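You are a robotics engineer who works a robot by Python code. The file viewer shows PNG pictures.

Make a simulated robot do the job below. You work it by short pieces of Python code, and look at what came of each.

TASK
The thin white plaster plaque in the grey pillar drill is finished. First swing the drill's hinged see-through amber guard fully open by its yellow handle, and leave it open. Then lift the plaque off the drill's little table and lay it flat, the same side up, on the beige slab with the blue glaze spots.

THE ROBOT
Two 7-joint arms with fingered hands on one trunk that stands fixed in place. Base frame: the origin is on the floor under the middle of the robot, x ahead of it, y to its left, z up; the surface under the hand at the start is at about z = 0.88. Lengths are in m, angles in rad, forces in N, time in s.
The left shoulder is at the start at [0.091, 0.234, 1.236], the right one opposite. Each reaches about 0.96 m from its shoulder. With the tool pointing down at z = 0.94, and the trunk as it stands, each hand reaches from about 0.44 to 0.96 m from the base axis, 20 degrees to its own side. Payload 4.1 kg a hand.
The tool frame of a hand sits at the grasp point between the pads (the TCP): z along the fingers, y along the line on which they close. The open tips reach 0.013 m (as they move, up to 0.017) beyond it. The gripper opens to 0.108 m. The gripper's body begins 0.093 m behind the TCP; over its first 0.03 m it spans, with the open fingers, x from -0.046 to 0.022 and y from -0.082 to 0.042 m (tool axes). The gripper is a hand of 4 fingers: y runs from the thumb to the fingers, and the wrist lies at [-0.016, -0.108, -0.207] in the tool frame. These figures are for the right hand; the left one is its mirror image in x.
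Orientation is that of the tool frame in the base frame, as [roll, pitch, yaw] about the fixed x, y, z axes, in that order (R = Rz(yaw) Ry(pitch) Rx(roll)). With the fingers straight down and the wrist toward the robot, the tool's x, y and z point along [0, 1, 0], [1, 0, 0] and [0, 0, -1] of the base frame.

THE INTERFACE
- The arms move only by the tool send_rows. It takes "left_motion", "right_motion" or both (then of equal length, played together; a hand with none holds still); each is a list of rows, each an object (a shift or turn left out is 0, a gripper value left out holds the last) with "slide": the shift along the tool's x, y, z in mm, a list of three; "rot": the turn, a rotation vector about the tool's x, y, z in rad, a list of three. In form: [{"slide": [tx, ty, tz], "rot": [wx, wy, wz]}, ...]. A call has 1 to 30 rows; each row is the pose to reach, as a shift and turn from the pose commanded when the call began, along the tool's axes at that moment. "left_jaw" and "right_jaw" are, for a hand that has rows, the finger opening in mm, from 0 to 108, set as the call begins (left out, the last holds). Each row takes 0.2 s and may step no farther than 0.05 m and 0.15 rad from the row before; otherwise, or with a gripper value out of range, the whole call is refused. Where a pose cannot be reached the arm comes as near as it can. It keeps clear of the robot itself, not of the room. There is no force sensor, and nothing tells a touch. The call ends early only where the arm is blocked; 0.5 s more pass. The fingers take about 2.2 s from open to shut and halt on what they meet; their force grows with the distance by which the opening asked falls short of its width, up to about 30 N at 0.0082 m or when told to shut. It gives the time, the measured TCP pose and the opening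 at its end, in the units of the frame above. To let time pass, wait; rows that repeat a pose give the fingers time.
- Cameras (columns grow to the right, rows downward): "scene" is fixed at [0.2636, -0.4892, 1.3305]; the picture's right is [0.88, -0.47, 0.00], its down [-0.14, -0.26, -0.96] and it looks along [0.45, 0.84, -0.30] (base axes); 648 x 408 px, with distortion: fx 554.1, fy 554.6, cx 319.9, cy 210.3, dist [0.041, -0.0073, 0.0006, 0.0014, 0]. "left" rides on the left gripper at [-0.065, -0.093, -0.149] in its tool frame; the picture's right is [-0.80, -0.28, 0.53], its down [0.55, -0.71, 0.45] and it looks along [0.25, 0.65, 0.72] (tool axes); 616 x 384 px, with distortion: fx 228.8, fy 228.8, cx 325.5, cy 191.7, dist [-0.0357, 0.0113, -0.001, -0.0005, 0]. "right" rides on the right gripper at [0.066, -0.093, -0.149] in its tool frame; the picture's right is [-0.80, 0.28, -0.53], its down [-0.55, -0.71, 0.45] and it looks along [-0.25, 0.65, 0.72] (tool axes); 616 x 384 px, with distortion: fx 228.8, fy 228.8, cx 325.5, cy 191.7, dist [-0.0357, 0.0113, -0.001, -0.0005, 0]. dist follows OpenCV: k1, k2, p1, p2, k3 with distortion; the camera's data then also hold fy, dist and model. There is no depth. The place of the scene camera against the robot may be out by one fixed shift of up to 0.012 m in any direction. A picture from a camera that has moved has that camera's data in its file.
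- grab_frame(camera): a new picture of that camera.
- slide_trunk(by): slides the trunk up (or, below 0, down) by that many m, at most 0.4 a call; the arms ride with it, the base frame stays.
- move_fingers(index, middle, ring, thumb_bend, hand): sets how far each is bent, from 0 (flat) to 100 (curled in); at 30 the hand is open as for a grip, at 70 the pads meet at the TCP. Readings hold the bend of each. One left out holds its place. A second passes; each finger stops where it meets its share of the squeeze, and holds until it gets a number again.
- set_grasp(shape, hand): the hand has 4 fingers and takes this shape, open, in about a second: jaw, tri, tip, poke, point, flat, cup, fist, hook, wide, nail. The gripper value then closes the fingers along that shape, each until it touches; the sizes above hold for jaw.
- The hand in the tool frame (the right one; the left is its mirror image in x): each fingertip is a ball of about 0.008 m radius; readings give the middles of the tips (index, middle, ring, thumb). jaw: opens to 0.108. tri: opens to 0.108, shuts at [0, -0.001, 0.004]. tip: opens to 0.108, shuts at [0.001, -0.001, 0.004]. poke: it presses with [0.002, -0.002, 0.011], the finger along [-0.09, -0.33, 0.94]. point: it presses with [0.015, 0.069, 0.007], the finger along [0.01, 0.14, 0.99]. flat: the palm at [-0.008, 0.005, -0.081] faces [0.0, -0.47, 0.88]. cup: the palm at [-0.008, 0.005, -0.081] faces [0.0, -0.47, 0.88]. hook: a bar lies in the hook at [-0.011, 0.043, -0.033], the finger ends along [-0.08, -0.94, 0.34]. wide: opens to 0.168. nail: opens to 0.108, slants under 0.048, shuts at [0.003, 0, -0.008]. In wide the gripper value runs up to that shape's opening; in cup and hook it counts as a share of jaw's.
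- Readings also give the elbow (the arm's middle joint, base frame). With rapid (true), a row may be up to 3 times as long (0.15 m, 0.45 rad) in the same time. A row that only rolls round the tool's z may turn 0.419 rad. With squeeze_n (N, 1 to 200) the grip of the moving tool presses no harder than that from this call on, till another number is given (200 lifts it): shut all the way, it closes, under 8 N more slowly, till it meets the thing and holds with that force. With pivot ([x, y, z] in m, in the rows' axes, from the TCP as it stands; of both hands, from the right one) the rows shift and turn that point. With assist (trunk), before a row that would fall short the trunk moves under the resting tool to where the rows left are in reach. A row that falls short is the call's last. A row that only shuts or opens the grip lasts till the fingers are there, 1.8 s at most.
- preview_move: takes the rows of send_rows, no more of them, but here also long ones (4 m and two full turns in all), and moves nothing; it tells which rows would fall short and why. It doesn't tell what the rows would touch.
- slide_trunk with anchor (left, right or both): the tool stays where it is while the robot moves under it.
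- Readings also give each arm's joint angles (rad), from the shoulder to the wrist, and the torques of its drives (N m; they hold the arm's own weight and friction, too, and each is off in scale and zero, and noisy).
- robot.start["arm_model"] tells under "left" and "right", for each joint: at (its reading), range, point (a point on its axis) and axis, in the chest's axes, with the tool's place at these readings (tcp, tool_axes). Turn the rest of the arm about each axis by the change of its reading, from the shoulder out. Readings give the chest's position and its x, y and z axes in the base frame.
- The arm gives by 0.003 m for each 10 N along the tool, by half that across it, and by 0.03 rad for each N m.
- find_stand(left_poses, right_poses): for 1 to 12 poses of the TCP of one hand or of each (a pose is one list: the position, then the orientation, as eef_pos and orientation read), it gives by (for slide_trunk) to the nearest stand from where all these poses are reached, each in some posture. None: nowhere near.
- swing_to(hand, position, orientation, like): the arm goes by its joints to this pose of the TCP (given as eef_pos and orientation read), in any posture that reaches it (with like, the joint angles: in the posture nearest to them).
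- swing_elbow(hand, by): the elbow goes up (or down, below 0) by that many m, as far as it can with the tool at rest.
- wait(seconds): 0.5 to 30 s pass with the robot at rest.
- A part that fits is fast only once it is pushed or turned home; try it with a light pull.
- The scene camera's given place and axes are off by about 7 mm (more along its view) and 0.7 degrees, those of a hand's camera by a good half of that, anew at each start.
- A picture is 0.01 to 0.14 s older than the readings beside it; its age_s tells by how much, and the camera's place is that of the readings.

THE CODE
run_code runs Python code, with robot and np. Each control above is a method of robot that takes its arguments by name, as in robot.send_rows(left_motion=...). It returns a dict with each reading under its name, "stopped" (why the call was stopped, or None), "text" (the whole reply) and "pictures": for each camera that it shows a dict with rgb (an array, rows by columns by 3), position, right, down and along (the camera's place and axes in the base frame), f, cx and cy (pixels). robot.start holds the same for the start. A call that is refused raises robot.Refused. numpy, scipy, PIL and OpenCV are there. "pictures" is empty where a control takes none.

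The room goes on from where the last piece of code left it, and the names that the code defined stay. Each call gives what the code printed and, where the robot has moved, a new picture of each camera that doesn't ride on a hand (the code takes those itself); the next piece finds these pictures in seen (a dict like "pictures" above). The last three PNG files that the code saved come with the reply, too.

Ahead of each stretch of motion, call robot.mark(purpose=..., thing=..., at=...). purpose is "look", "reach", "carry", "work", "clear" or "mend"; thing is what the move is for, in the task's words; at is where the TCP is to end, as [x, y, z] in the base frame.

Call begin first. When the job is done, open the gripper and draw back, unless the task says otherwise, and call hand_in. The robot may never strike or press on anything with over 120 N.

Request:
begin()

```text
The code runs in /workdir/runs/start0.
clock: 0.0
left_eef_pos: [0.467, 0.3153, 1.3452]
left_orientation: [-3.141, 0.002, 1.57]
left_finger_gap: 0.1077
left_shape: jaw
left_bend: [30.0, 30.0, 30.0, 30.0]
left_fingertips: [[-0.01, 0.0612, 0.0042], [0.0105, 0.0623, 0.0039], [0.0278, 0.0619, -0.0004], [0.0075, -0.0613, 0.002]]
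left_joint angles: [1.417, 1.475, -0.398, 1.868, -1.531, 1.899, -2.398]
left_joint torques: [9.11, 3.66, 3.84, -4.08, 0.29, -1.03, 0.09]
left_elbow: [0.2537, 0.5625, 1.344]
right_eef_pos: [0.5313, -0.0258, 1.3169]
right_orientation: [-3.139, -0.001, 1.571]
right_finger_gap: 0.1077
right_shape: jaw
right_bend: [30.0, 30.0, 30.0, 30.0]
right_fingertips: [[0.009, 0.0606, 0.0041], [-0.0103, 0.0621, 0.0037], [-0.0286, 0.0618, -0.0007], [-0.0066, -0.0605, 0.0015]]
right_joint angles: [1.892, 0.869, -0.986, 2.11, 1.536, -1.813, 1.635]
right_joint torques: [19.49, 4.59, 8.42, -4.7, -1.87, -0.01, -0.13]
right_elbow: [0.4045, -0.3693, 1.4176]
trunk travel left (down, up): [-0.725, 0.215]
chest position: [0.0061, 0.0013, 1.2178]
chest axes: [[1.0, -0.0004, -0.0036], [0.0004, 1.0, -0.0012], [0.0036, 0.0012, 1.0]]
at 0 s; pictures: scene
```

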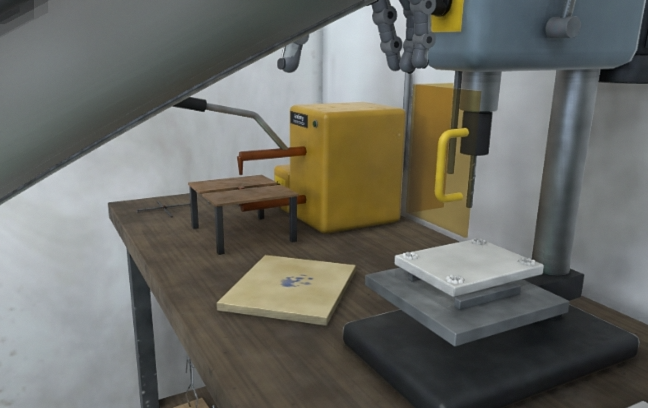

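```python
import numpy as np, cv2
from PIL import Image
print(robot.start.keys())
print(robot.start['arm_model'])
for c in ['scene','left','right']:
    r=robot.grab_frame(camera=c)
    p=r['pictures'][c]
    print(c,{k:v for k,v in p.items() if k!='rgb'})
    im=Image.fromarray(p['rgb']); im=im.resize((im.width*2,im.height*2),Image.LANCZOS); im.save(f'{c}0.png')
    globals()['P0_'+c]=p
```

```text
dict_keys(['stopped', 'text', 'clock', 'left_eef_pos', 'left_orientation', 'left_finger_gap', 'left_shape', 'left_bend', 'left_fingertips', 'left_joint angles', 'left_joint torques', 'left_elbow', 'right_eef_pos', 'right_orientation', 'right_finger_gap', 'right_shape', 'right_bend', 'right_fingertips', 'right_joint angles', 'right_joint torques', 'right_elbow', 'trunk travel left (down, up)', 'chest position', 'chest axes', 'pictures', 'arm_model'])
{'left': {'at': [1.41756, 1.47428, -0.39759, 1.8668, -1.53118, 1.89874, -2.39808], 'range': [[-1.15192, 2.96706], [-0.40143, 2.56563], [-2.56563, 2.56563], [0.03491, 2.51327], [-2.86234, 2.86234], [-2.00713, 2.00713], [-3.00197, 3.00197]], 'point': [[0.0656, 0.1642, 0.0007], [0.087, 0.2323, 0.0185], [0.1308, 0.3355, 0.0436], [0.2484, 0.5637, 0.1267], [0.3023, 0.5194, 0.2121], [0.3476, 0.3274, 0.3374], [0.381, 0.3274, 0.2937]], 'axis': [[0.0011, -0.955, -0.2967], [0.1493, -0.2932, 0.9443], [-0.381, -0.8984, -0.2187], [0.7835, -0.1881, -0.5923], [-0.3584, 0.6418, -0.678], [0.5382, 0.7354, 0.4117], [-0.6067, -0.001, 0.7949]], 'slides': [False, False, False, False, False, False, False], 'tcp': [0.4571, 0.3114, 0.1311], 'tool_axes': [[0.0002, 1.0, 0.0014], [1.0, -0.0002, 0.0061], [0.0061, 0.0014, -1.0]]}, 'right': {'at': [1.89229, 0.86865, -0.98629, 2.1108, 1.53589, -1.81375, 1.63537], 'range': [[-1.15192, 2.96706], [-0.40143, 2.56563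], [-2.56563, 2.56563], [0.03491, 2.51327], [-2.86234, 2.86234], [-2.00713, 2.00713], [-3.00197, 3.00197]], 'point': [[0.0656, -0.1672, 0.0003], [0.0862, -0.2323, 0.0277], [0.1778, -0.2824, 0.0754], [0.3996, -0.372, 0.2005], [0.4045, -0.2675, 0.2351], [0.4123, -0.0459, 0.3093], [0.4457, -0.0459, 0.2656]], 'axis': [[-0.0011, -0.9557, 0.2943], [0.3193, -0.2793, -0.9056], [0.7979, -0.4363, 0.4159], [-0.5484, -0.239, 0.8013], [-0.1957, 0.9684, 0.1549], [0.7934, 0.0635, 0.6053], [0.6065, 0.0013, -0.7951]], 'slides': [False, False, False, False, False, False, False], 'tcp': [0.5218, -0.0294, 0.103], 'tool_axes': [[0.0001, 1.0, 0.0017], [1.0, -0.0001, 0.0059], [0.0059, 0.0017, -1.0]]}}
scene {'position': array([ 0.2636, -0.4892,  1.3305]), 'right': array([ 0.8826, -0.4701,  0.    ]), 'down': array([-0.1391, -0.2611, -0.9552]), 'along': array([ 0.4491,  0.8431, -0.2958]), 'f': 554.1, 'cx': 319.9, 'cy': 210.3, 'fy': 554.6, 'dist': array([ 0.041 , -0.0073,  0.0006,  0.0014,  0.    ]), 'model': 'radial', 'age_s': 0.106}
left {'position': array([0.3739, 0.2494, 1.4935]), 'right': array([-0.2836, -0.7989, -0.5305]), 'down': array([-0.7066,  0.5481, -0.4474]), 'along': array([ 0.6482,  0.248 , -0.7199]), 'f': 228.8, 'cx': 325.5, 'cy': 191.7, 'fy': 228.8, 'dist': array([-0.0357,  0.0113, -0.001 , -0.0005,  0.    ]), 'model': 'radial', 'age_s': 0.034}
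right {'position': array([0.4388, 0.0401, 1.4671]), 'right': array([ 0.2818, -0.7987,  0.5317]), 'down': array([-0.7069, -0.5475, -0.4478]), 'along': array([ 0.6487, -0.2497, -0.7189]), 'f': 228.8, 'cx': 325.5, 'cy': 191.7, 'fy': 228.8, 'dist': array([-0.0357,  0.0113, -0.001 , -0.0005,  0.    ]), 'model': 'radial', 'age_s': 0.029}
at 0 s; pictures: scene0.png, left0.png, right0.png
```

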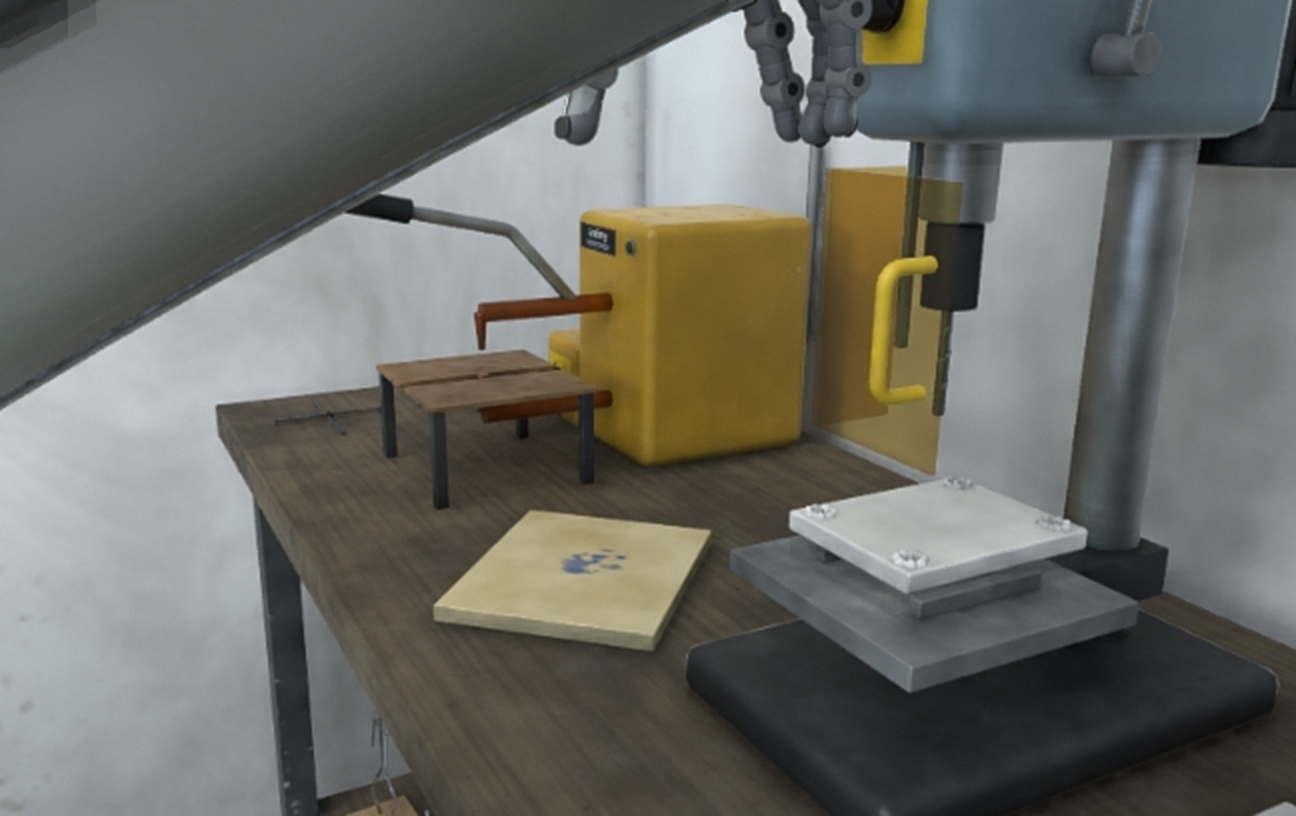

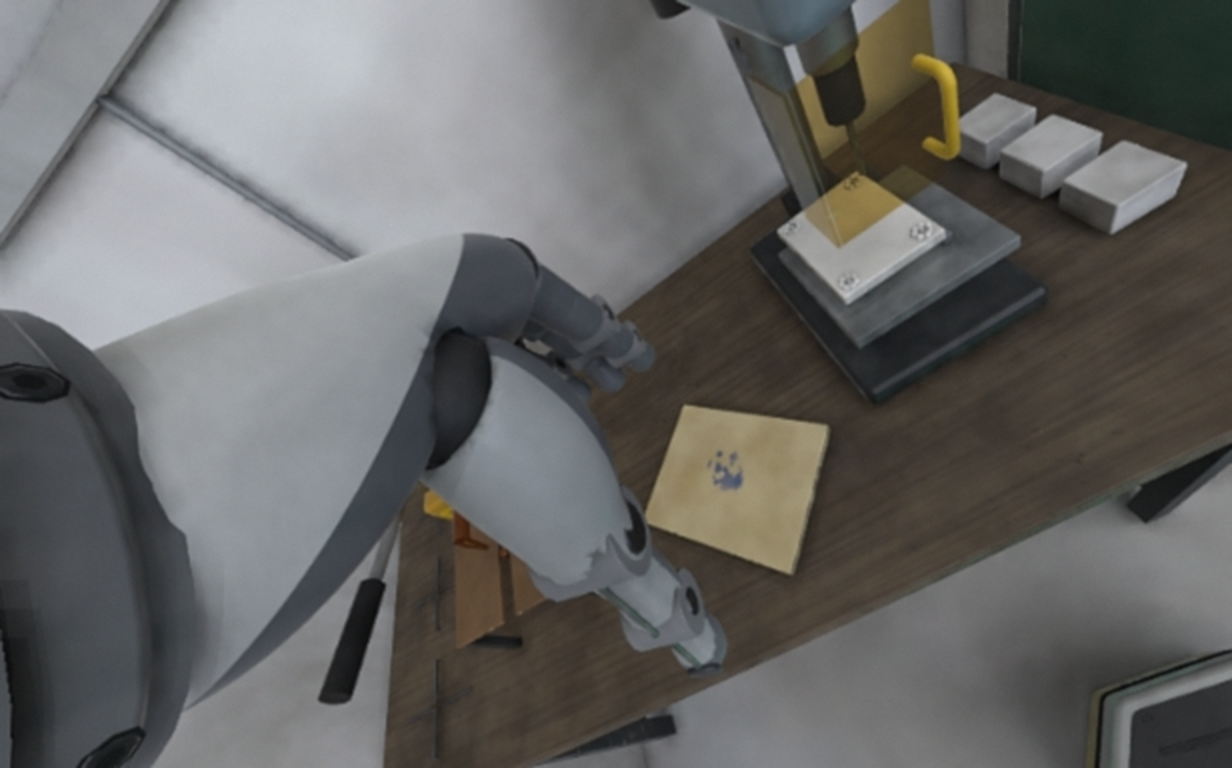

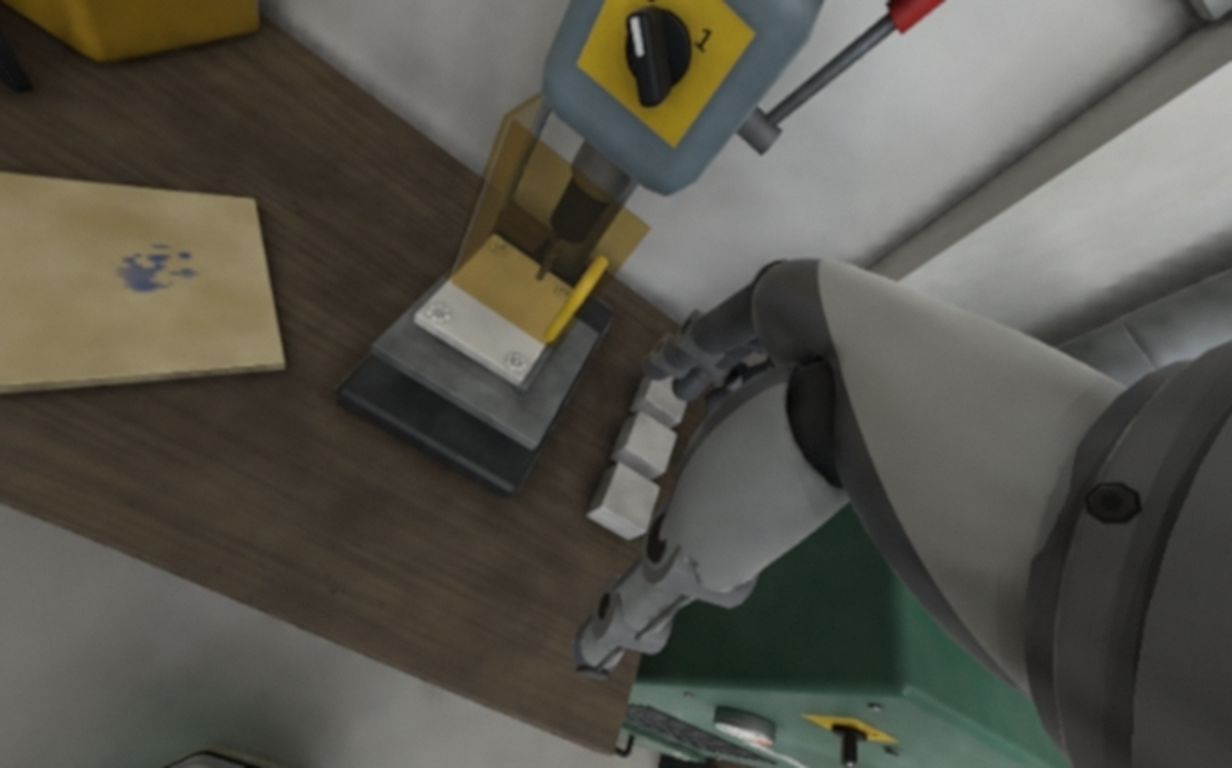

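```python
from PIL import ImageDraw
def crop(p,box,name,s=6,grid=10,marks=None):
    im=Image.fromarray(p['rgb']).crop(box); im=im.resize((im.width*s,im.height*s),Image.BICUBIC)
    d=ImageDraw.Draw(im)
    x0,y0,x1,y1=box
    for x in range((x0//grid+1)*grid,x1,grid):
        X=(x-x0+.5)*s; d.line([(X,0),(X,8)],fill='red'); d.text((X+2,8),str(x),fill='red')
    for y in range((y0//grid+1)*grid,y1,grid):
        Y=(y-y0+.5)*s; d.line([(0,Y),(8,Y)],fill='red'); d.text((10,Y-4),str(y),fill='red')
    if marks is not None:
        for m in marks:
            X=(m[0]-x0+.5)*s;Y=(m[1]-y0+.5)*s
            d.line([(X-6,Y),(X+6,Y)],fill='cyan');d.line([(X,Y-6),(X,Y+6)],fill='cyan')
    im.save(name)
def KD(p):
    return np.array([[p['f'],0,p['cx']],[0,p.get('fy',p['f']),p['cy']],[0,0,1.]]),np.array(p['dist'],float)
def RC(p): return np.array([p['right'],p['down'],p['along']])
def ray(p,uv):
    K,D=KD(p); n=cv2.undistortPoints(np.array([[uv]],float),K,D)[0,0]
    d=RC(p).T@np.array([n[0],n[1],1.]); return np.array(p['position']),d/np.linalg.norm(d)
def proj(p,X):
    K,D=KD(p); X=np.atleast_2d(np.array(X,float)); c=(X-p['position'])@RC(p).T
    return cv2.projectPoints(c,np.zeros(3),np.zeros(3),K,D)[0][:,0]
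def tri(*obs):
    A=np.zeros((3,3));b=np.zeros(3)
    for p,uv in obs:
        o,d=ray(p,uv);M=np.eye(3)-np.outer(d,d);A+=M;b+=M@o
    X=np.linalg.solve(A,b)
    return X,[np.round(proj(p,X)[0]-uv,1) for p,uv in obs]
def onz(p,uv,z):
    o,d=ray(p,uv);return o+d*(z-o[2])/d[2]
crop(P0_scene,(340,50,610,360),'a.png',s=4)
crop(P0_left,(350,0,540,210),'b.png',s=6)
crop(P0_right,(160,20,350,250),'c.png',s=5)
```

```text
at 0 s; pictures: a.png, b.png, c.png
```

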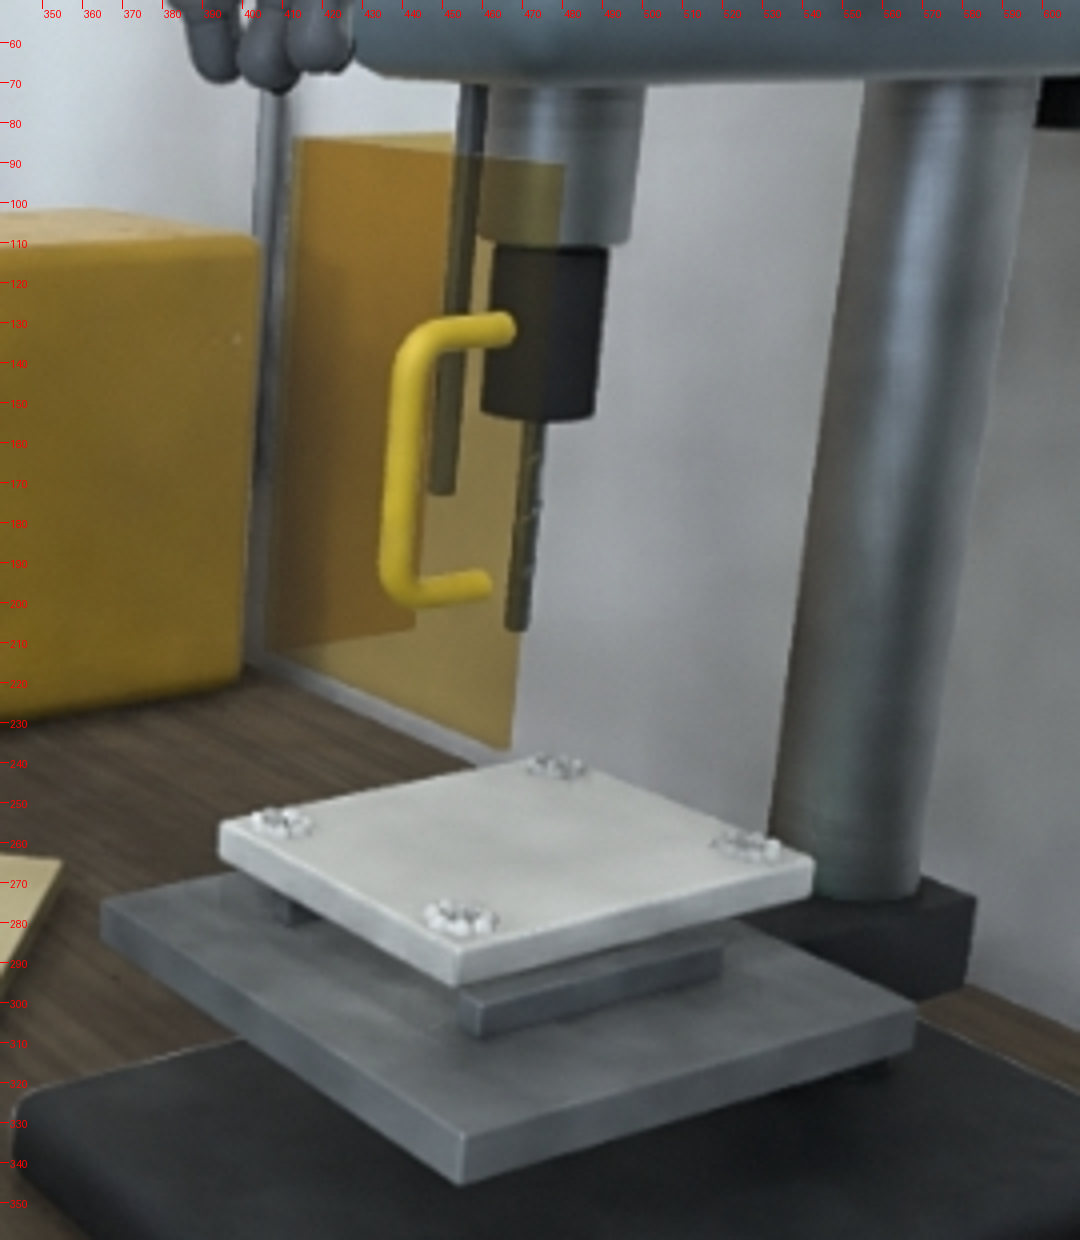

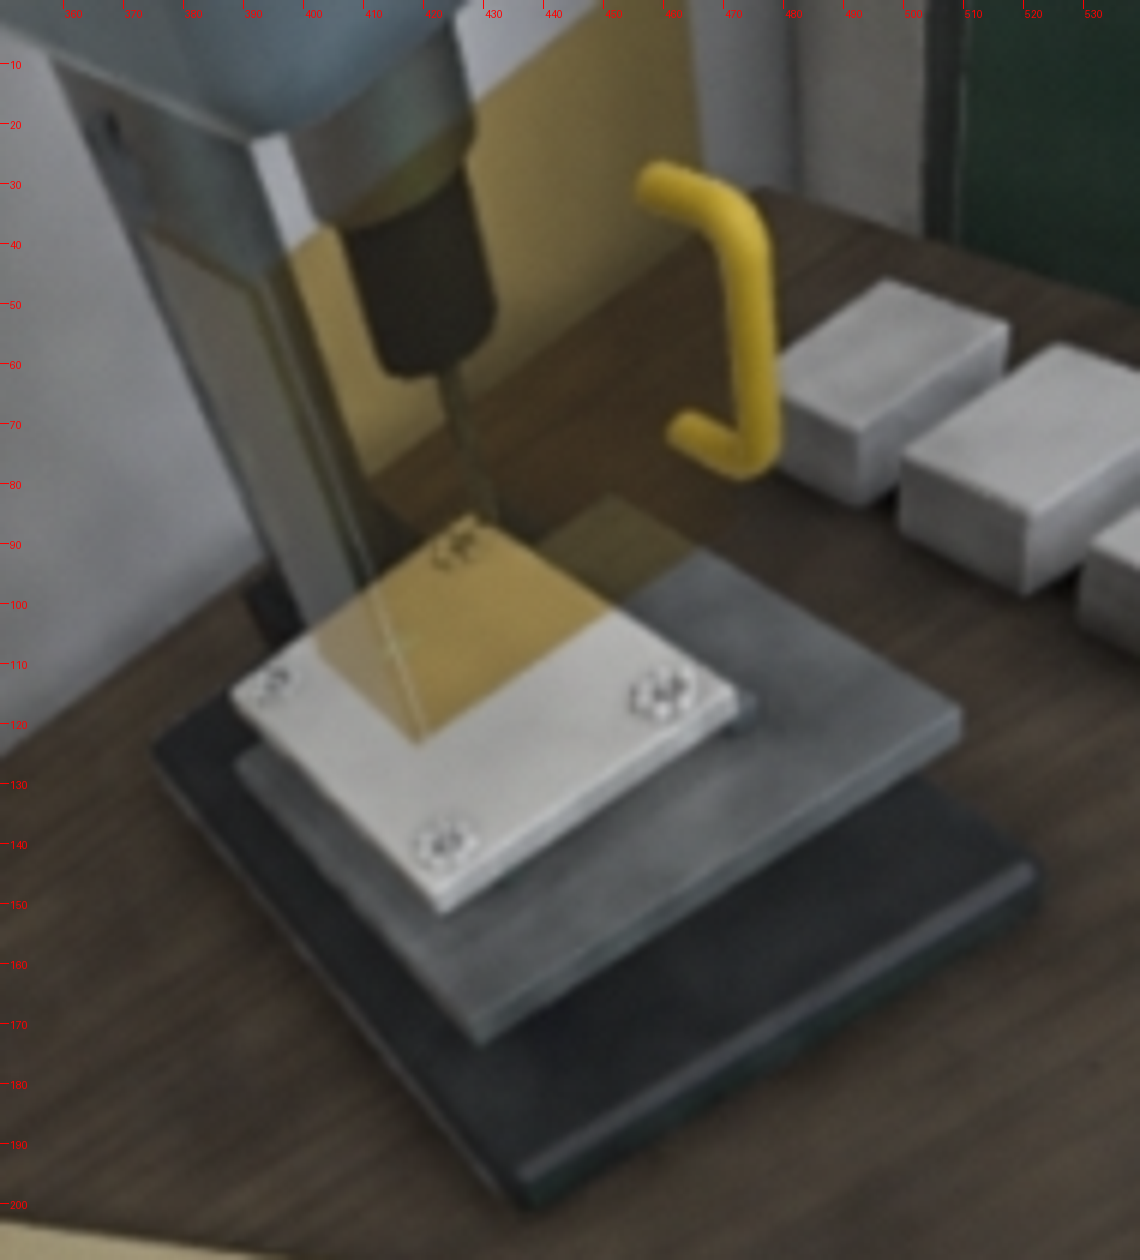

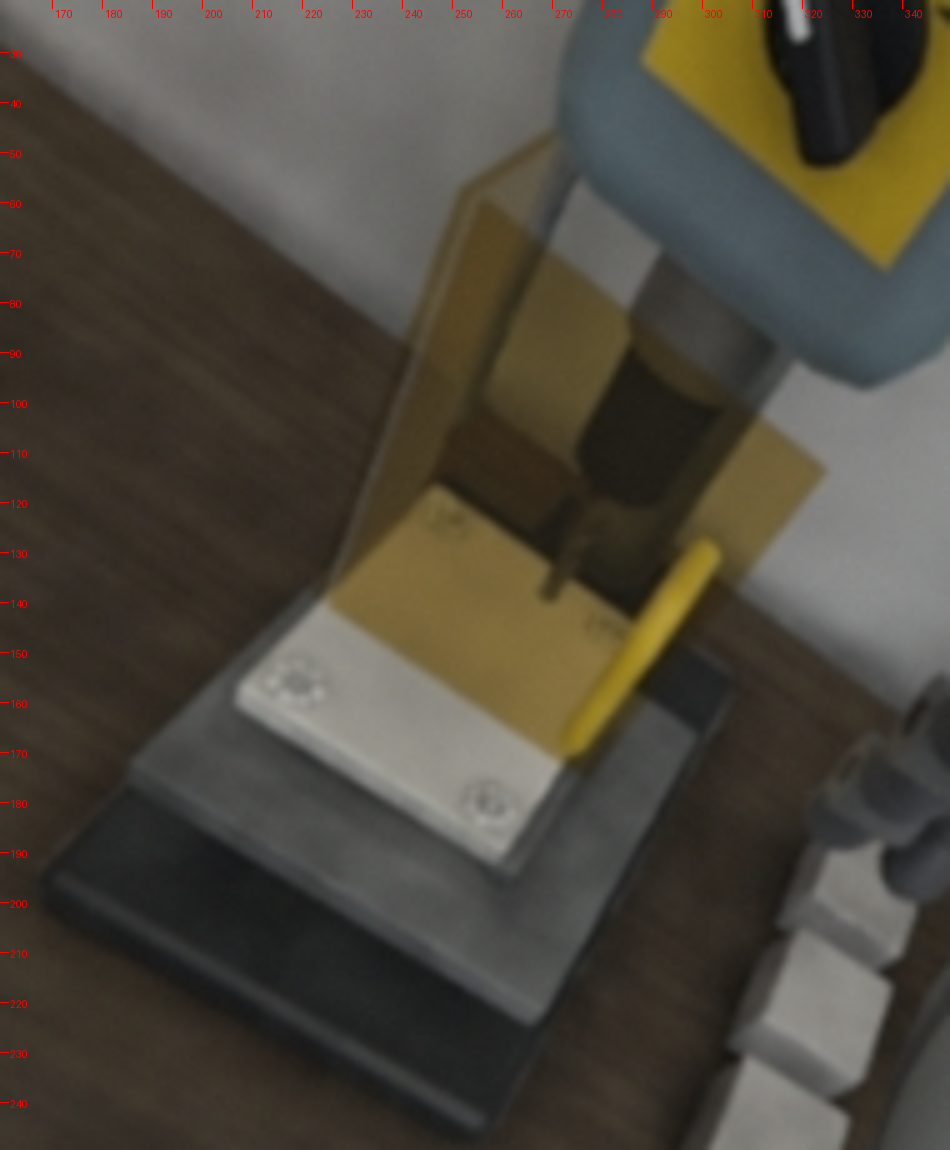

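```python
def cS(X,Y): return (P0_scene,(340+X/4-.5,50+Y/4-.5))
def cL(X,Y): return (P0_left,(350+X/6-.5,0+Y/6-.5))
def cR(X,Y): return (P0_right,(160+X/5-.5,20+Y/5-.5))
def fS(X,Y): return (P0_scene,(X/2-.5,Y/2-.5))
def fL(X,Y): return (P0_left,(X/2-.5,Y/2-.5))
def fR(X,Y): return (P0_right,(X/2-.5,Y/2-.5))
OBS={
'pl_NL':[cS(221,823),cL(441,895),cR(236,690)],
'pl_NR':[cS(458,951),cL(738,692),cR(500,853)],
'pl_FR':[cS(814,862),cL(470,513)],
'pl_FL':[cS(565,748),cL(230,692),cR(437,483)],
'ros_NL':[cS(281,822),cL(445,845),cR(297,682)],
'ros_NR':[cS(461,917),cL(665,695),cR(487,802)],
'ros_FR':[cS(747,845),cL(457,548),cR(607,627)],
'ros_FL':[cS(556,767),cL(275,683),cR(450,520)],
'tb_NL':[cS(102,903),cL(480,1025),cR(132,768)],
'tb_NR':[cS(461,1135),cL(962,712),cR(534,1012)],
'tb_FR':[cS(916,1005),cL(612,492)],
'h_top':[cS(505,326),cL(655,183),cR(706,550)],
'h_bot':[cS(480,583),cL(686,430)],
'g_TL':[cS(297,137),cL(255,290),cR(470,192)],
'g_TR':[cS(566,163),cR(828,468)],
'g_BL':[cS(266,652),cL(418,745),cR(328,603)],
'g_BR':[cS(510,752),cL(742,518)],
'g_wT':[cS(455,132),cL(145,228)],
'g_wB':[cS(416,626),cL(318,655)],
'bit':[cS(517,630),cR(548,598)],
'slab_FR':[fS(711,530),fL(829,425),fR(255,198)],
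'slab_NR':[fS(654,638),fL(794,571),fR(284,366)],
'slab_NL':[fS(434,604),fL(645,521)],
'slab_FL':[fS(531,511),fL(684,405)],
}
for k,o in OBS.items():
    X,e=tri(*o);print(k,X.round(4),e)
```

```text
pl_NL [0.7303 0.1494 1.0222] [array([-1. , -3.4]), array([-2.2,  3.1]), array([4.9, 2.7])]
pl_NR [0.7338 0.0216 1.0209] [array([-1.4, -3.3]), array([-3. ,  3.7]), array([4.4, 2.2])]
pl_FR [0.9033 0.018  1.0209] [array([ 2.9, -3.1]), array([0.6, 2.1])]
pl_FL [0.9058 0.1537 1.0202] [array([-1.2, -2.5]), array([-1.6,  2.4]), array([3.5, 2.2])]
ros_NL [0.7486 0.1349 1.0243] [array([-0.3, -3.4]), array([-1.9,  3. ]), array([3.9, 2.5])]
ros_NR [0.751  0.0392 1.023 ] [array([-0.9, -3.6]), array([-2.9,  3.5]), array([4.1, 2.5])]
ros_FR [0.8887 0.0414 1.0226] [array([-0.3, -3.6]), array([-1.9,  3.5]), array([3.3, 2. ])]
ros_FL [0.8873 0.137  1.0219] [array([-0.1, -3.3]), array([-1.3,  3. ]), array([3.2, 2. ])]
tb_NL [0.6892 0.1652 0.9919] [array([-0.3, -3.4]), array([-2.3,  2.7]), array([4.6, 2.9])]
tb_NR [ 0.691  -0.0316  0.9914] [array([-1.7, -3.7]), array([-3.7,  4.2]), array([4.9, 2.1])]
tb_FR [ 0.8898 -0.0398  0.9926] [array([ 3.1, -3.1]), array([0.6, 2.1])]
h_top [0.7382 0.0267 1.2263] [array([-1.3, -3.7]), array([-3.4,  5.5]), array([4.5, 2.7])]
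h_bot [0.736  0.0203 1.1454] [array([ 2.1, -2.4]), array([0.5, 2.1])]
g_TL [0.7381 0.1336 1.2764] [array([-0.9, -4. ]), array([-1.7,  4.9]), array([4.6, 3.4])]
g_TR [0.7514 0.0189 1.2699] [array([-0.5,  0.6]), array([ 0.5, -0.3])]
g_BL [0.7385 0.1334 1.093 ] [array([ 0.7, -3.4]), array([-1.4,  3. ]), array([2.8, 2.3])]
g_BR [0.7382 0.0031 1.0942] [array([ 2.3, -2.3]), array([0.5, 1.9])]
g_wT [0.8081 0.1295 1.2745] [array([ 1.7, -3. ]), array([0.8, 2.8])]
g_wB [0.8081 0.13   1.0925] [array([ 2.2, -2.4]), array([0.6, 2. ])]
bit [0.8023 0.076  1.1021] [array([-0.4,  0.3]), array([ 0.3, -0.2])]
slab_FR [0.6867 0.2637 1.0039] [array([-23.4, -20.2]), array([-23.4, -17.9]), array([16.3, 46.8])]
slab_NR [0.6398 0.3192 0.8406] [array([-33.3,   6. ]), array([  3.2, -44.2]), array([-34.6,   2.7])]
slab_NL [0.6428 0.5735 0.8201] [array([ 28.3, -19.4]), array([10.2, 20.5])]
slab_FL [0.6711 0.3817 0.9952] [array([ 27.8, -24.9]), array([13.1, 23.1])]
at 0 s; pictures: none, as the robot has not moved
```

```python
for f,pts in [(fS,[(531,511),(711,530),(654,638),(434,604)]),(fL,[(684,405),(829,425),(794,571),(645,521)]),(fR,[(255,198),(284,366)])]:
    print([onz(*f(*q),0.895).round(3) for q in pts])
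crop(P0_scene,(200,240,380,340),'a.png',s=6)
crop(P0_left,(310,190,430,300),'b.png',s=8)
crop(P0_right,(0,70,160,210),'c.png',s=6)
```

```text
[array([0.673, 0.526, 0.895]), array([0.814, 0.393, 0.895]), array([0.655, 0.222, 0.895]), array([0.516, 0.365, 0.895])]
[array([0.833, 0.416, 0.895]), array([0.668, 0.241, 0.895]), array([0.524, 0.374, 0.895]), array([0.686, 0.55 , 0.895])]
[array([0.833, 0.431, 0.895]), array([0.664, 0.255, 0.895])]
at 0 s; pictures: a.png, b.png, c.png
```

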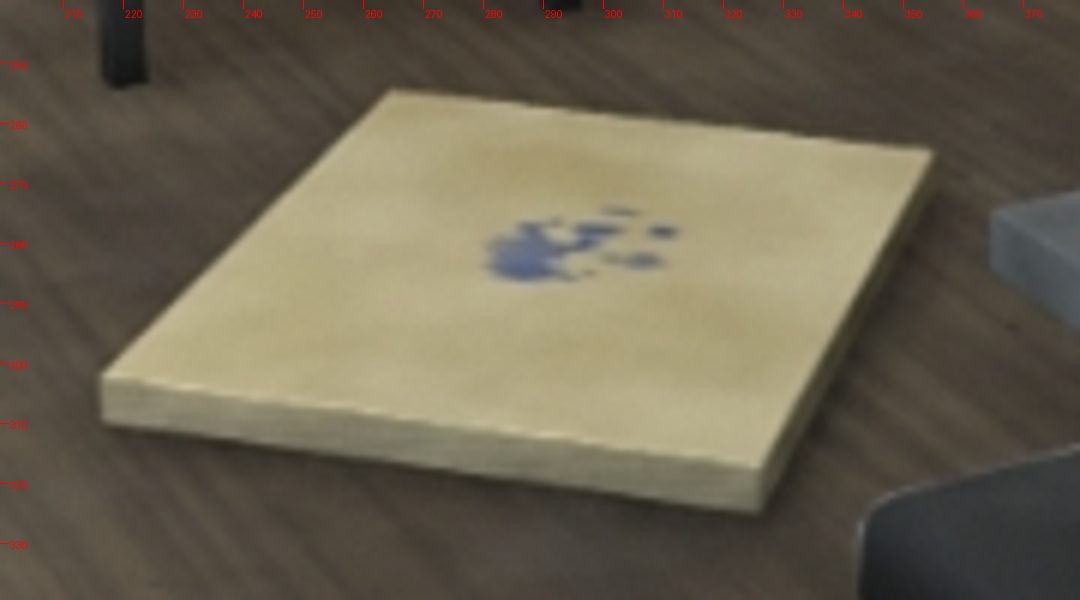

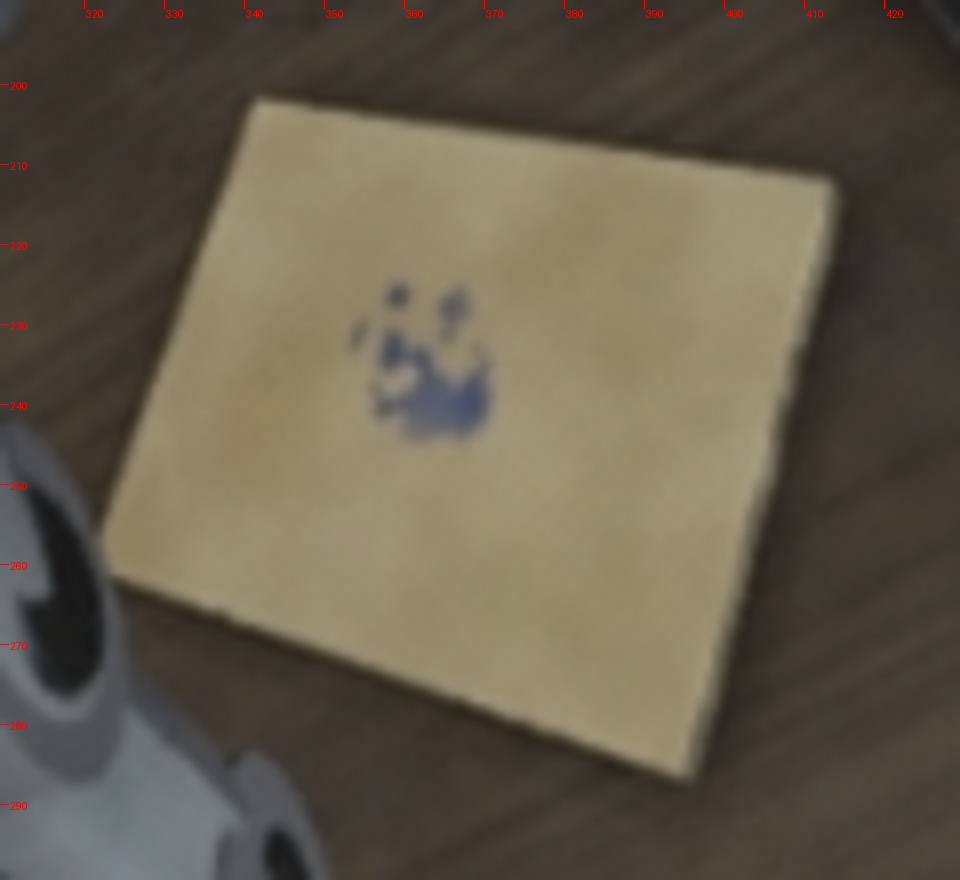

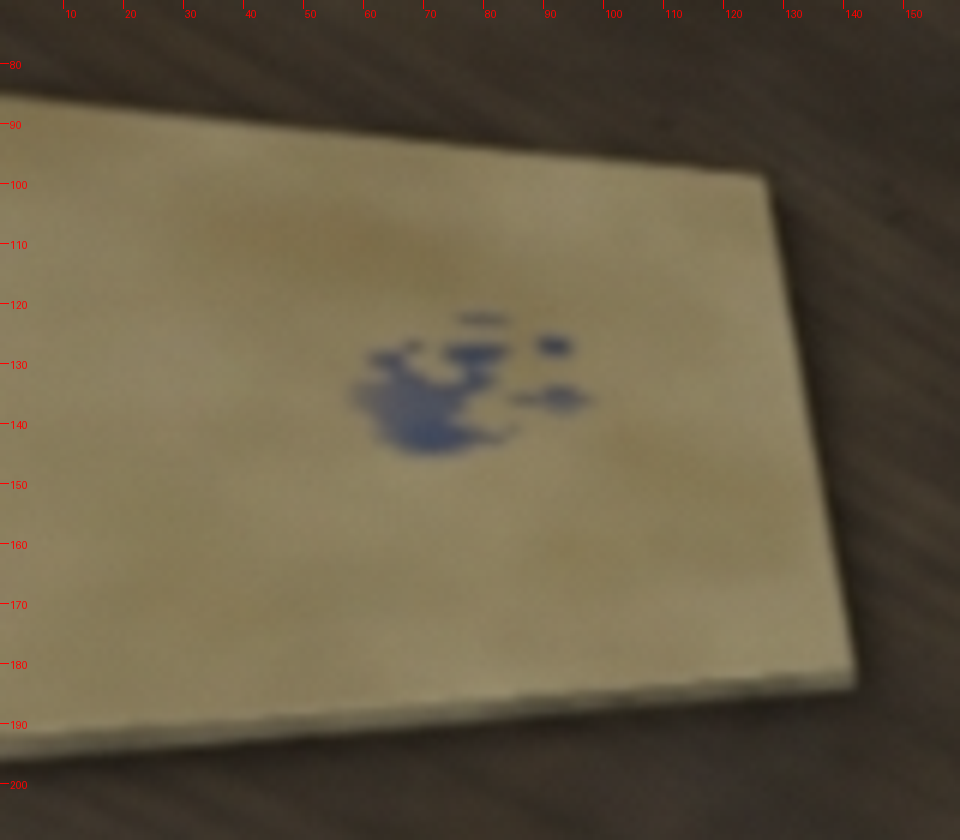

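```python
from scipy.spatial.transform import Rotation as Rot
from scipy.optimize import least_squares
def sS(X,Y): return (P0_scene,(200+X/6-.5,240+Y/6-.5))
def sL(X,Y): return (P0_left,(310+X/8-.5,190+Y/8-.5))
def sR(X,Y): return (P0_right,(0+X/6-.5,70+Y/6-.5))
for k in list(OBS):
    if k.startswith('slab'): del OBS[k]
OBS['slab_F']=[sS(935,151),sL(255,98),sR(767,177)]
OBS['slab_R']=[sS(762,469),sL(835,181),sR(853,664)]
OBS['slab_N']=[sS(101,375),sL(689,779)]
OBS['slab_L']=[sS(391,89),sL(93,570)]
OBS['spot1']=[sS(663,232),sL(398,296),sR(554,346)]
OBS['spot2']=[sS(641,261),sL(455,304),sR(563,398)]
OBS['spot3']=[sS(621,211),sL(358,336),sR(482,319)]
def pose(r,h): return np.array(r[h+'_eef_pos']),Rot.from_euler('xyz',r[h+'_orientation']).as_matrix()
def tips(r,h):
    p,R=pose(r,h); return p+np.array(r[h+'_fingertips'])@R.T
S=robot.start
T=np.vstack([tips(S,'left'),tips(S,'right')])
print(T); print(proj(P0_scene,T))
crop(P0_scene,(260,0,450,100),'a.png',s=6,marks=proj(P0_scene,T))
crop(P0_left,(260,130,400,350),'b.png',s=5,marks=proj(P0_left,T[:4]))
crop(P0_right,(260,130,400,350),'c.png',s=5,marks=proj(P0_right,T[4:]))
```

```text
[[ 0.52818951  0.30524282  1.34098374]
 [ 0.52930601  0.32574249  1.34124209]
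 [ 0.52892234  0.34305137  1.34550771]
 [ 0.40570481  0.32284487  1.34322133]
 [ 0.59188733 -0.01678341  1.3126519 ]
 [ 0.59339229 -0.03608349  1.31302871]
 [ 0.59310743 -0.05438794  1.31741117]
 [ 0.47079766 -0.03241098  1.31555026]]
[[220.84130094  30.01855667]
 [217.02599327  29.98939257]
 [212.8885476   27.03051354]
 [127.91981821  27.33377553]
 [388.26480263  56.81111129]
 [401.10431965  56.91007919]
 [412.75833374  52.52992115]
 [283.27668085  56.12774747]]
at 0 s; pictures: a.png, b.png, c.png
```

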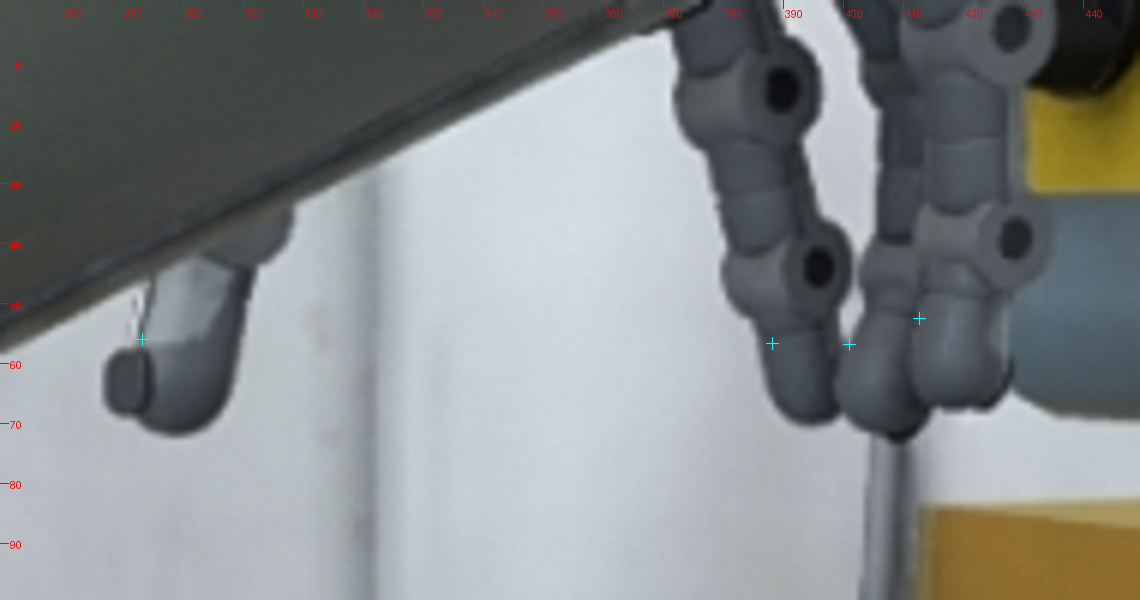

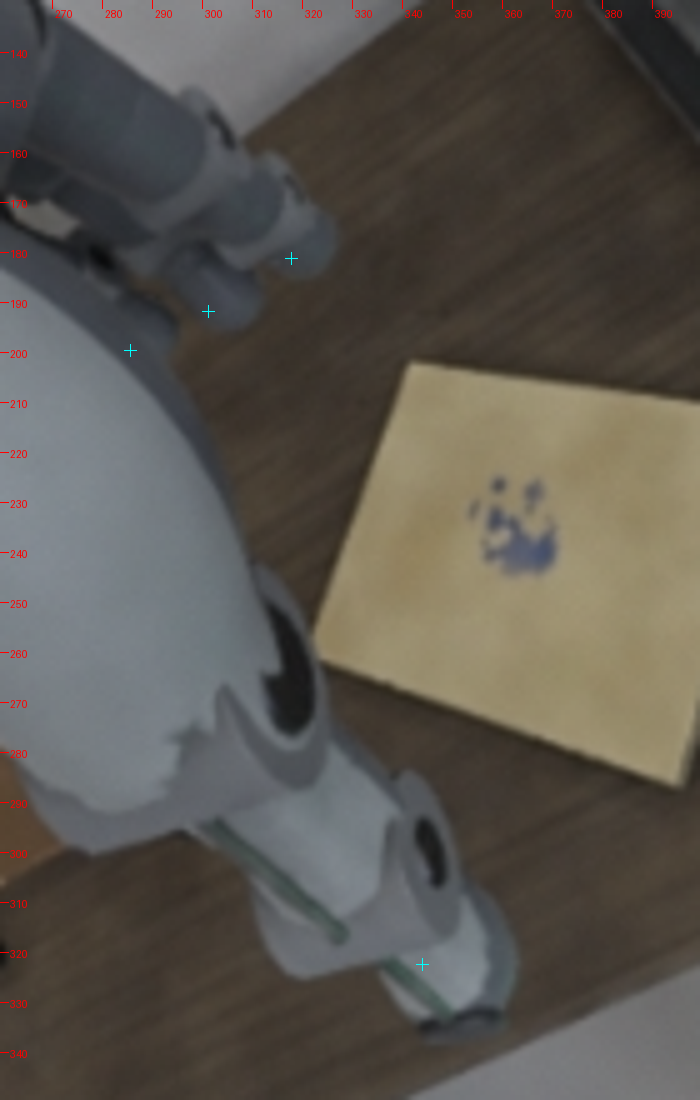

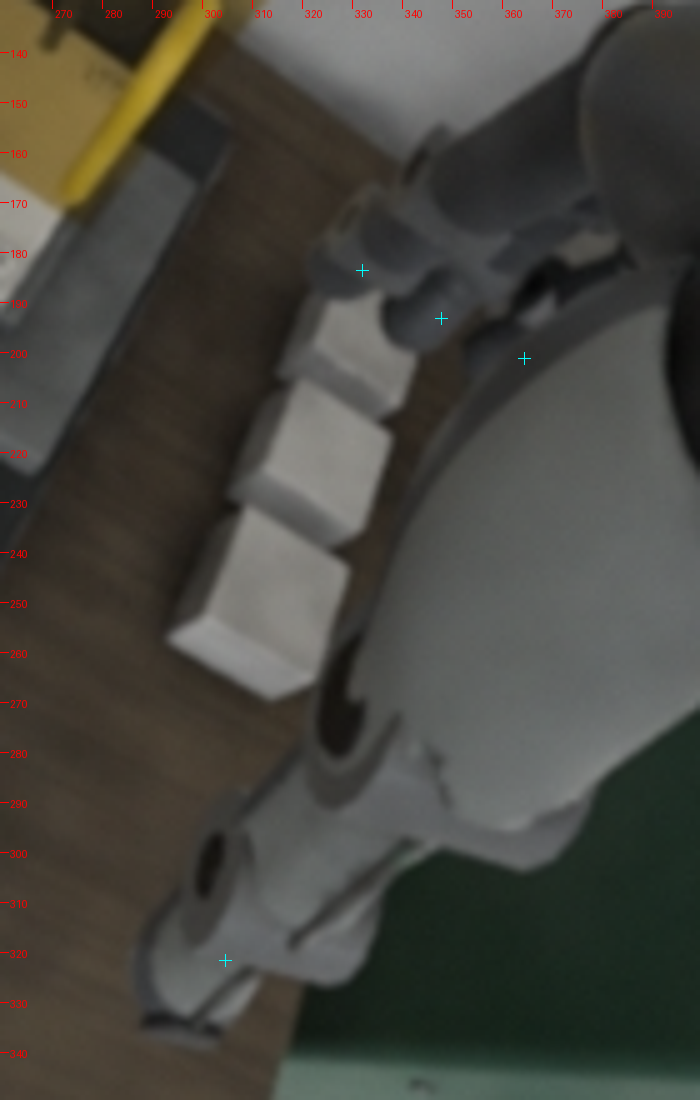

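```python
P0_scene['cam']='scene';P0_left['cam']='left';P0_right['cam']='right'
def corr(p,c):
    q=dict(p);R=RC(p)
    u,_,vt=np.linalg.svd(R);R=u@vt
    q['position']=np.array(p['position'])+R.T@c[:3]
    R2=Rot.from_rotvec(c[3:]).as_matrix()@R
    q['right'],q['down'],q['along']=R2
    return q
def tS(X,Y): return (260+X/6-.5,Y/6-.5)
KNOWN=[(P0_scene,T[7],tS(180,388),3),(P0_scene,T[4],tS(806,385),3),(P0_scene,T[5],tS(872,385),3),(P0_scene,T[6],tS(950,365),3)]
CAMS=['scene','left','right']
SIG={'scene':[.007,.007,.01,.009,.009,.009],'left':[.003]*3+[.005]*3,'right':[.003]*3+[.005]*3}
LEVEL=[['pl_NL','pl_NR','pl_FR','pl_FL'],['tb_NL','tb_NR','tb_FR'],['slab_F','slab_R','slab_N','slab_L','spot1','spot2','spot3'],['ros_NL','ros_NR','ros_FR','ros_FL']]
VERT=[['g_TL','g_BL'],['h_top','h_bot'],['g_wT','g_wB'],['g_TR','g_BR']]
def bundle(OBS,verbose=True):
    keys=list(OBS)
    x0=np.concatenate([np.zeros(18)]+[tri(*OBS[k])[0] for k in keys])
    def res(x):
        C={c:x[6*i:6*i+6] for i,c in enumerate(CAMS)};X=dict(zip(keys,x[18:].reshape(-1,3)))
        r=[C[c]/SIG[c] for c in CAMS];cache={}
        def g(p):
            if id(p) not in cache: cache[id(p)]=corr(p,C[p['cam']])
            return cache[id(p)]
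        for k in keys:
            for p,uv in OBS[k]: r.append((proj(g(p),X[k])[0]-uv)/0.6)
        for p,Xk,uv,s in KNOWN: r.append((proj(g(p),Xk)[0]-uv)/s)
        for L in LEVEL:
            z=np.array([X[k][2] for k in L if k in X]);r.append((z-z.mean())/0.0007)
        for a,b in VERT:
            if a in X and b in X: r.append((X[a]-X[b])[:2]/0.001)
        return np.concatenate(r)
    s=least_squares(res,x0,loss='soft_l1',x_scale=0.01)
    x=s.x;C={c:x[6*i:6*i+6] for i,c in enumerate(CAMS)};X=dict(zip(keys,x[18:].reshape(-1,3)))
    if verbose:
        for c in C: print(c,C[c].round(4))
        for k in keys: print(k,X[k].round(4),[np.round(proj(corr(p,C[p['cam']]),X[k])[0]-uv,1).tolist() for p,uv in OBS[k]])
        for p,Xk,uv,s_ in KNOWN: print((proj(corr(p,C[p['cam']]),Xk)[0]-uv).round(1))
    return C,X
C,X=bundle(OBS)
```

```text
scene [-0.0066 -0.0045  0.0056 -0.0059 -0.0068  0.0077]
left [-0.0016  0.001   0.0045  0.0022  0.0042 -0.0026]
right [ 0.0053  0.0034 -0.0019 -0.0038 -0.009   0.0056]
pl_NL [0.73   0.1496 1.0278] [[-0.3, 0.3], [-0.2, 0.3], [0.8, -0.1]]
pl_NR [0.733  0.0225 1.0276] [[-0.3, 0.1], [-0.2, -0.1], [0.6, -0.1]]
pl_FR [0.9019 0.0254 1.0273] [[0.1, -0.4], [0.3, 0.1]]
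pl_FL [0.9043 0.1536 1.0277] [[-0.6, 0.8], [-0.4, -0.8], [0.5, -0.2]]
ros_NL [0.7477 0.1353 1.0301] [[0.2, 0.3], [0.1, 0.2], [-0.2, -0.2]]
ros_NR [0.7498 0.04   1.0297] [[-0.2, -0.1], [-0.2, -0.1], [0.3, 0.2]]
ros_FR [0.8866 0.0424 1.0298] [[0.0, 0.0], [-0.1, -0.0], [0.0, 0.1]]
ros_FL [0.8845 0.1369 1.0296] [[-0.1, -0.1], [0.3, -0.1], [-0.0, -0.2]]
tb_NL [0.6887 0.1651 0.998 ] [[-0.0, -0.1], [-0.0, 0.2], [0.2, 0.0]]
tb_NR [ 0.6906 -0.0306  0.9981] [[-0.2, 0.1], [-0.1, 0.2], [1.0, -0.1]]
tb_FR [ 0.8897 -0.0316  0.998 ] [[0.1, -0.1], [0.1, 0.2]]
h_top [0.7358 0.0281 1.2311] [[-0.1, 0.0], [-0.0, -0.2], [-0.2, 0.1]]
h_bot [0.7354 0.0284 1.1504] [[0.1, 0.1], [-0.1, -0.2]]
g_TL [0.7361 0.1342 1.2802] [[0.4, -0.2], [0.3, 0.0], [-0.4, -0.0]]
g_TR [0.739  0.0126 1.2805] [[-0.1, -0.2], [0.1, 0.5]]
g_BL [0.736  0.1341 1.0987] [[0.6, -0.0], [0.9, 0.1], [-2.0, -0.4]]
g_BR [0.7385 0.0121 1.0991] [[0.1, -0.0], [-0.5, 0.1]]
g_wT [0.8053 0.1355 1.2794] [[0.0, 0.2], [-0.4, -0.1]]
g_wB [0.8056 0.1358 1.0991] [[-0.0, -0.1], [0.5, 0.1]]
bit [0.7901 0.0672 1.1177] [[0.1, -0.1], [-0.2, 0.1]]
slab_F [0.8352 0.422  0.8935] [[0.4, -0.3], [0.4, 0.1], [-0.3, 0.0]]
slab_R [0.6701 0.2482 0.8934] [[0.0, -0.4], [-0.2, -0.0], [0.1, 0.6]]
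slab_N [0.5239 0.3848 0.8937] [[-0.2, 0.5], [-0.3, -0.3]]
slab_L [0.6889 0.5597 0.8935] [[-0.3, 0.0], [-0.0, -0.5]]
spot1 [0.7193 0.403  0.8935] [[0.2, -0.1], [0.2, 0.2], [-0.0, -0.1]]
spot2 [0.7031 0.3852 0.8936] [[0.6, -0.0], [0.1, 0.6], [-0.1, 0.0]]
spot3 [0.7141 0.4236 0.8936] [[0.0, 0.1], [0.2, 0.1], [0.0, -0.2]]
[-1.5 -1.4]
[-0.9  0.4]
[1.2 0.7]
[ 0.2 -0.2]
at 0 s; pictures: none, as the robot has not moved
```

```python
def avg(c,n=6):
    ps=[robot.grab_frame(camera=c)['pictures'][c] for _ in range(n)]
    p=dict(ps[-1]);p['rgb']=np.mean([q['rgb'].astype(float) for q in ps],0).round().astype(np.uint8);p['cam']=c;return p
def gam(p,g=0.6):
    q=dict(p);q['rgb']=(255*(p['rgb']/255.)**g).astype(np.uint8);return q
A_s,A_l,A_r=avg('scene'),avg('left'),avg('right')
crop(gam(A_s,.8),(400,55,520,245),'a.png',s=6)
crop(gam(A_l),(345,0,490,130),'b.png',s=8)
crop(gam(A_r),(215,30,335,180),'c.png',s=8)
```

```text
at 0 s; pictures: a.png, b.png, c.png
```

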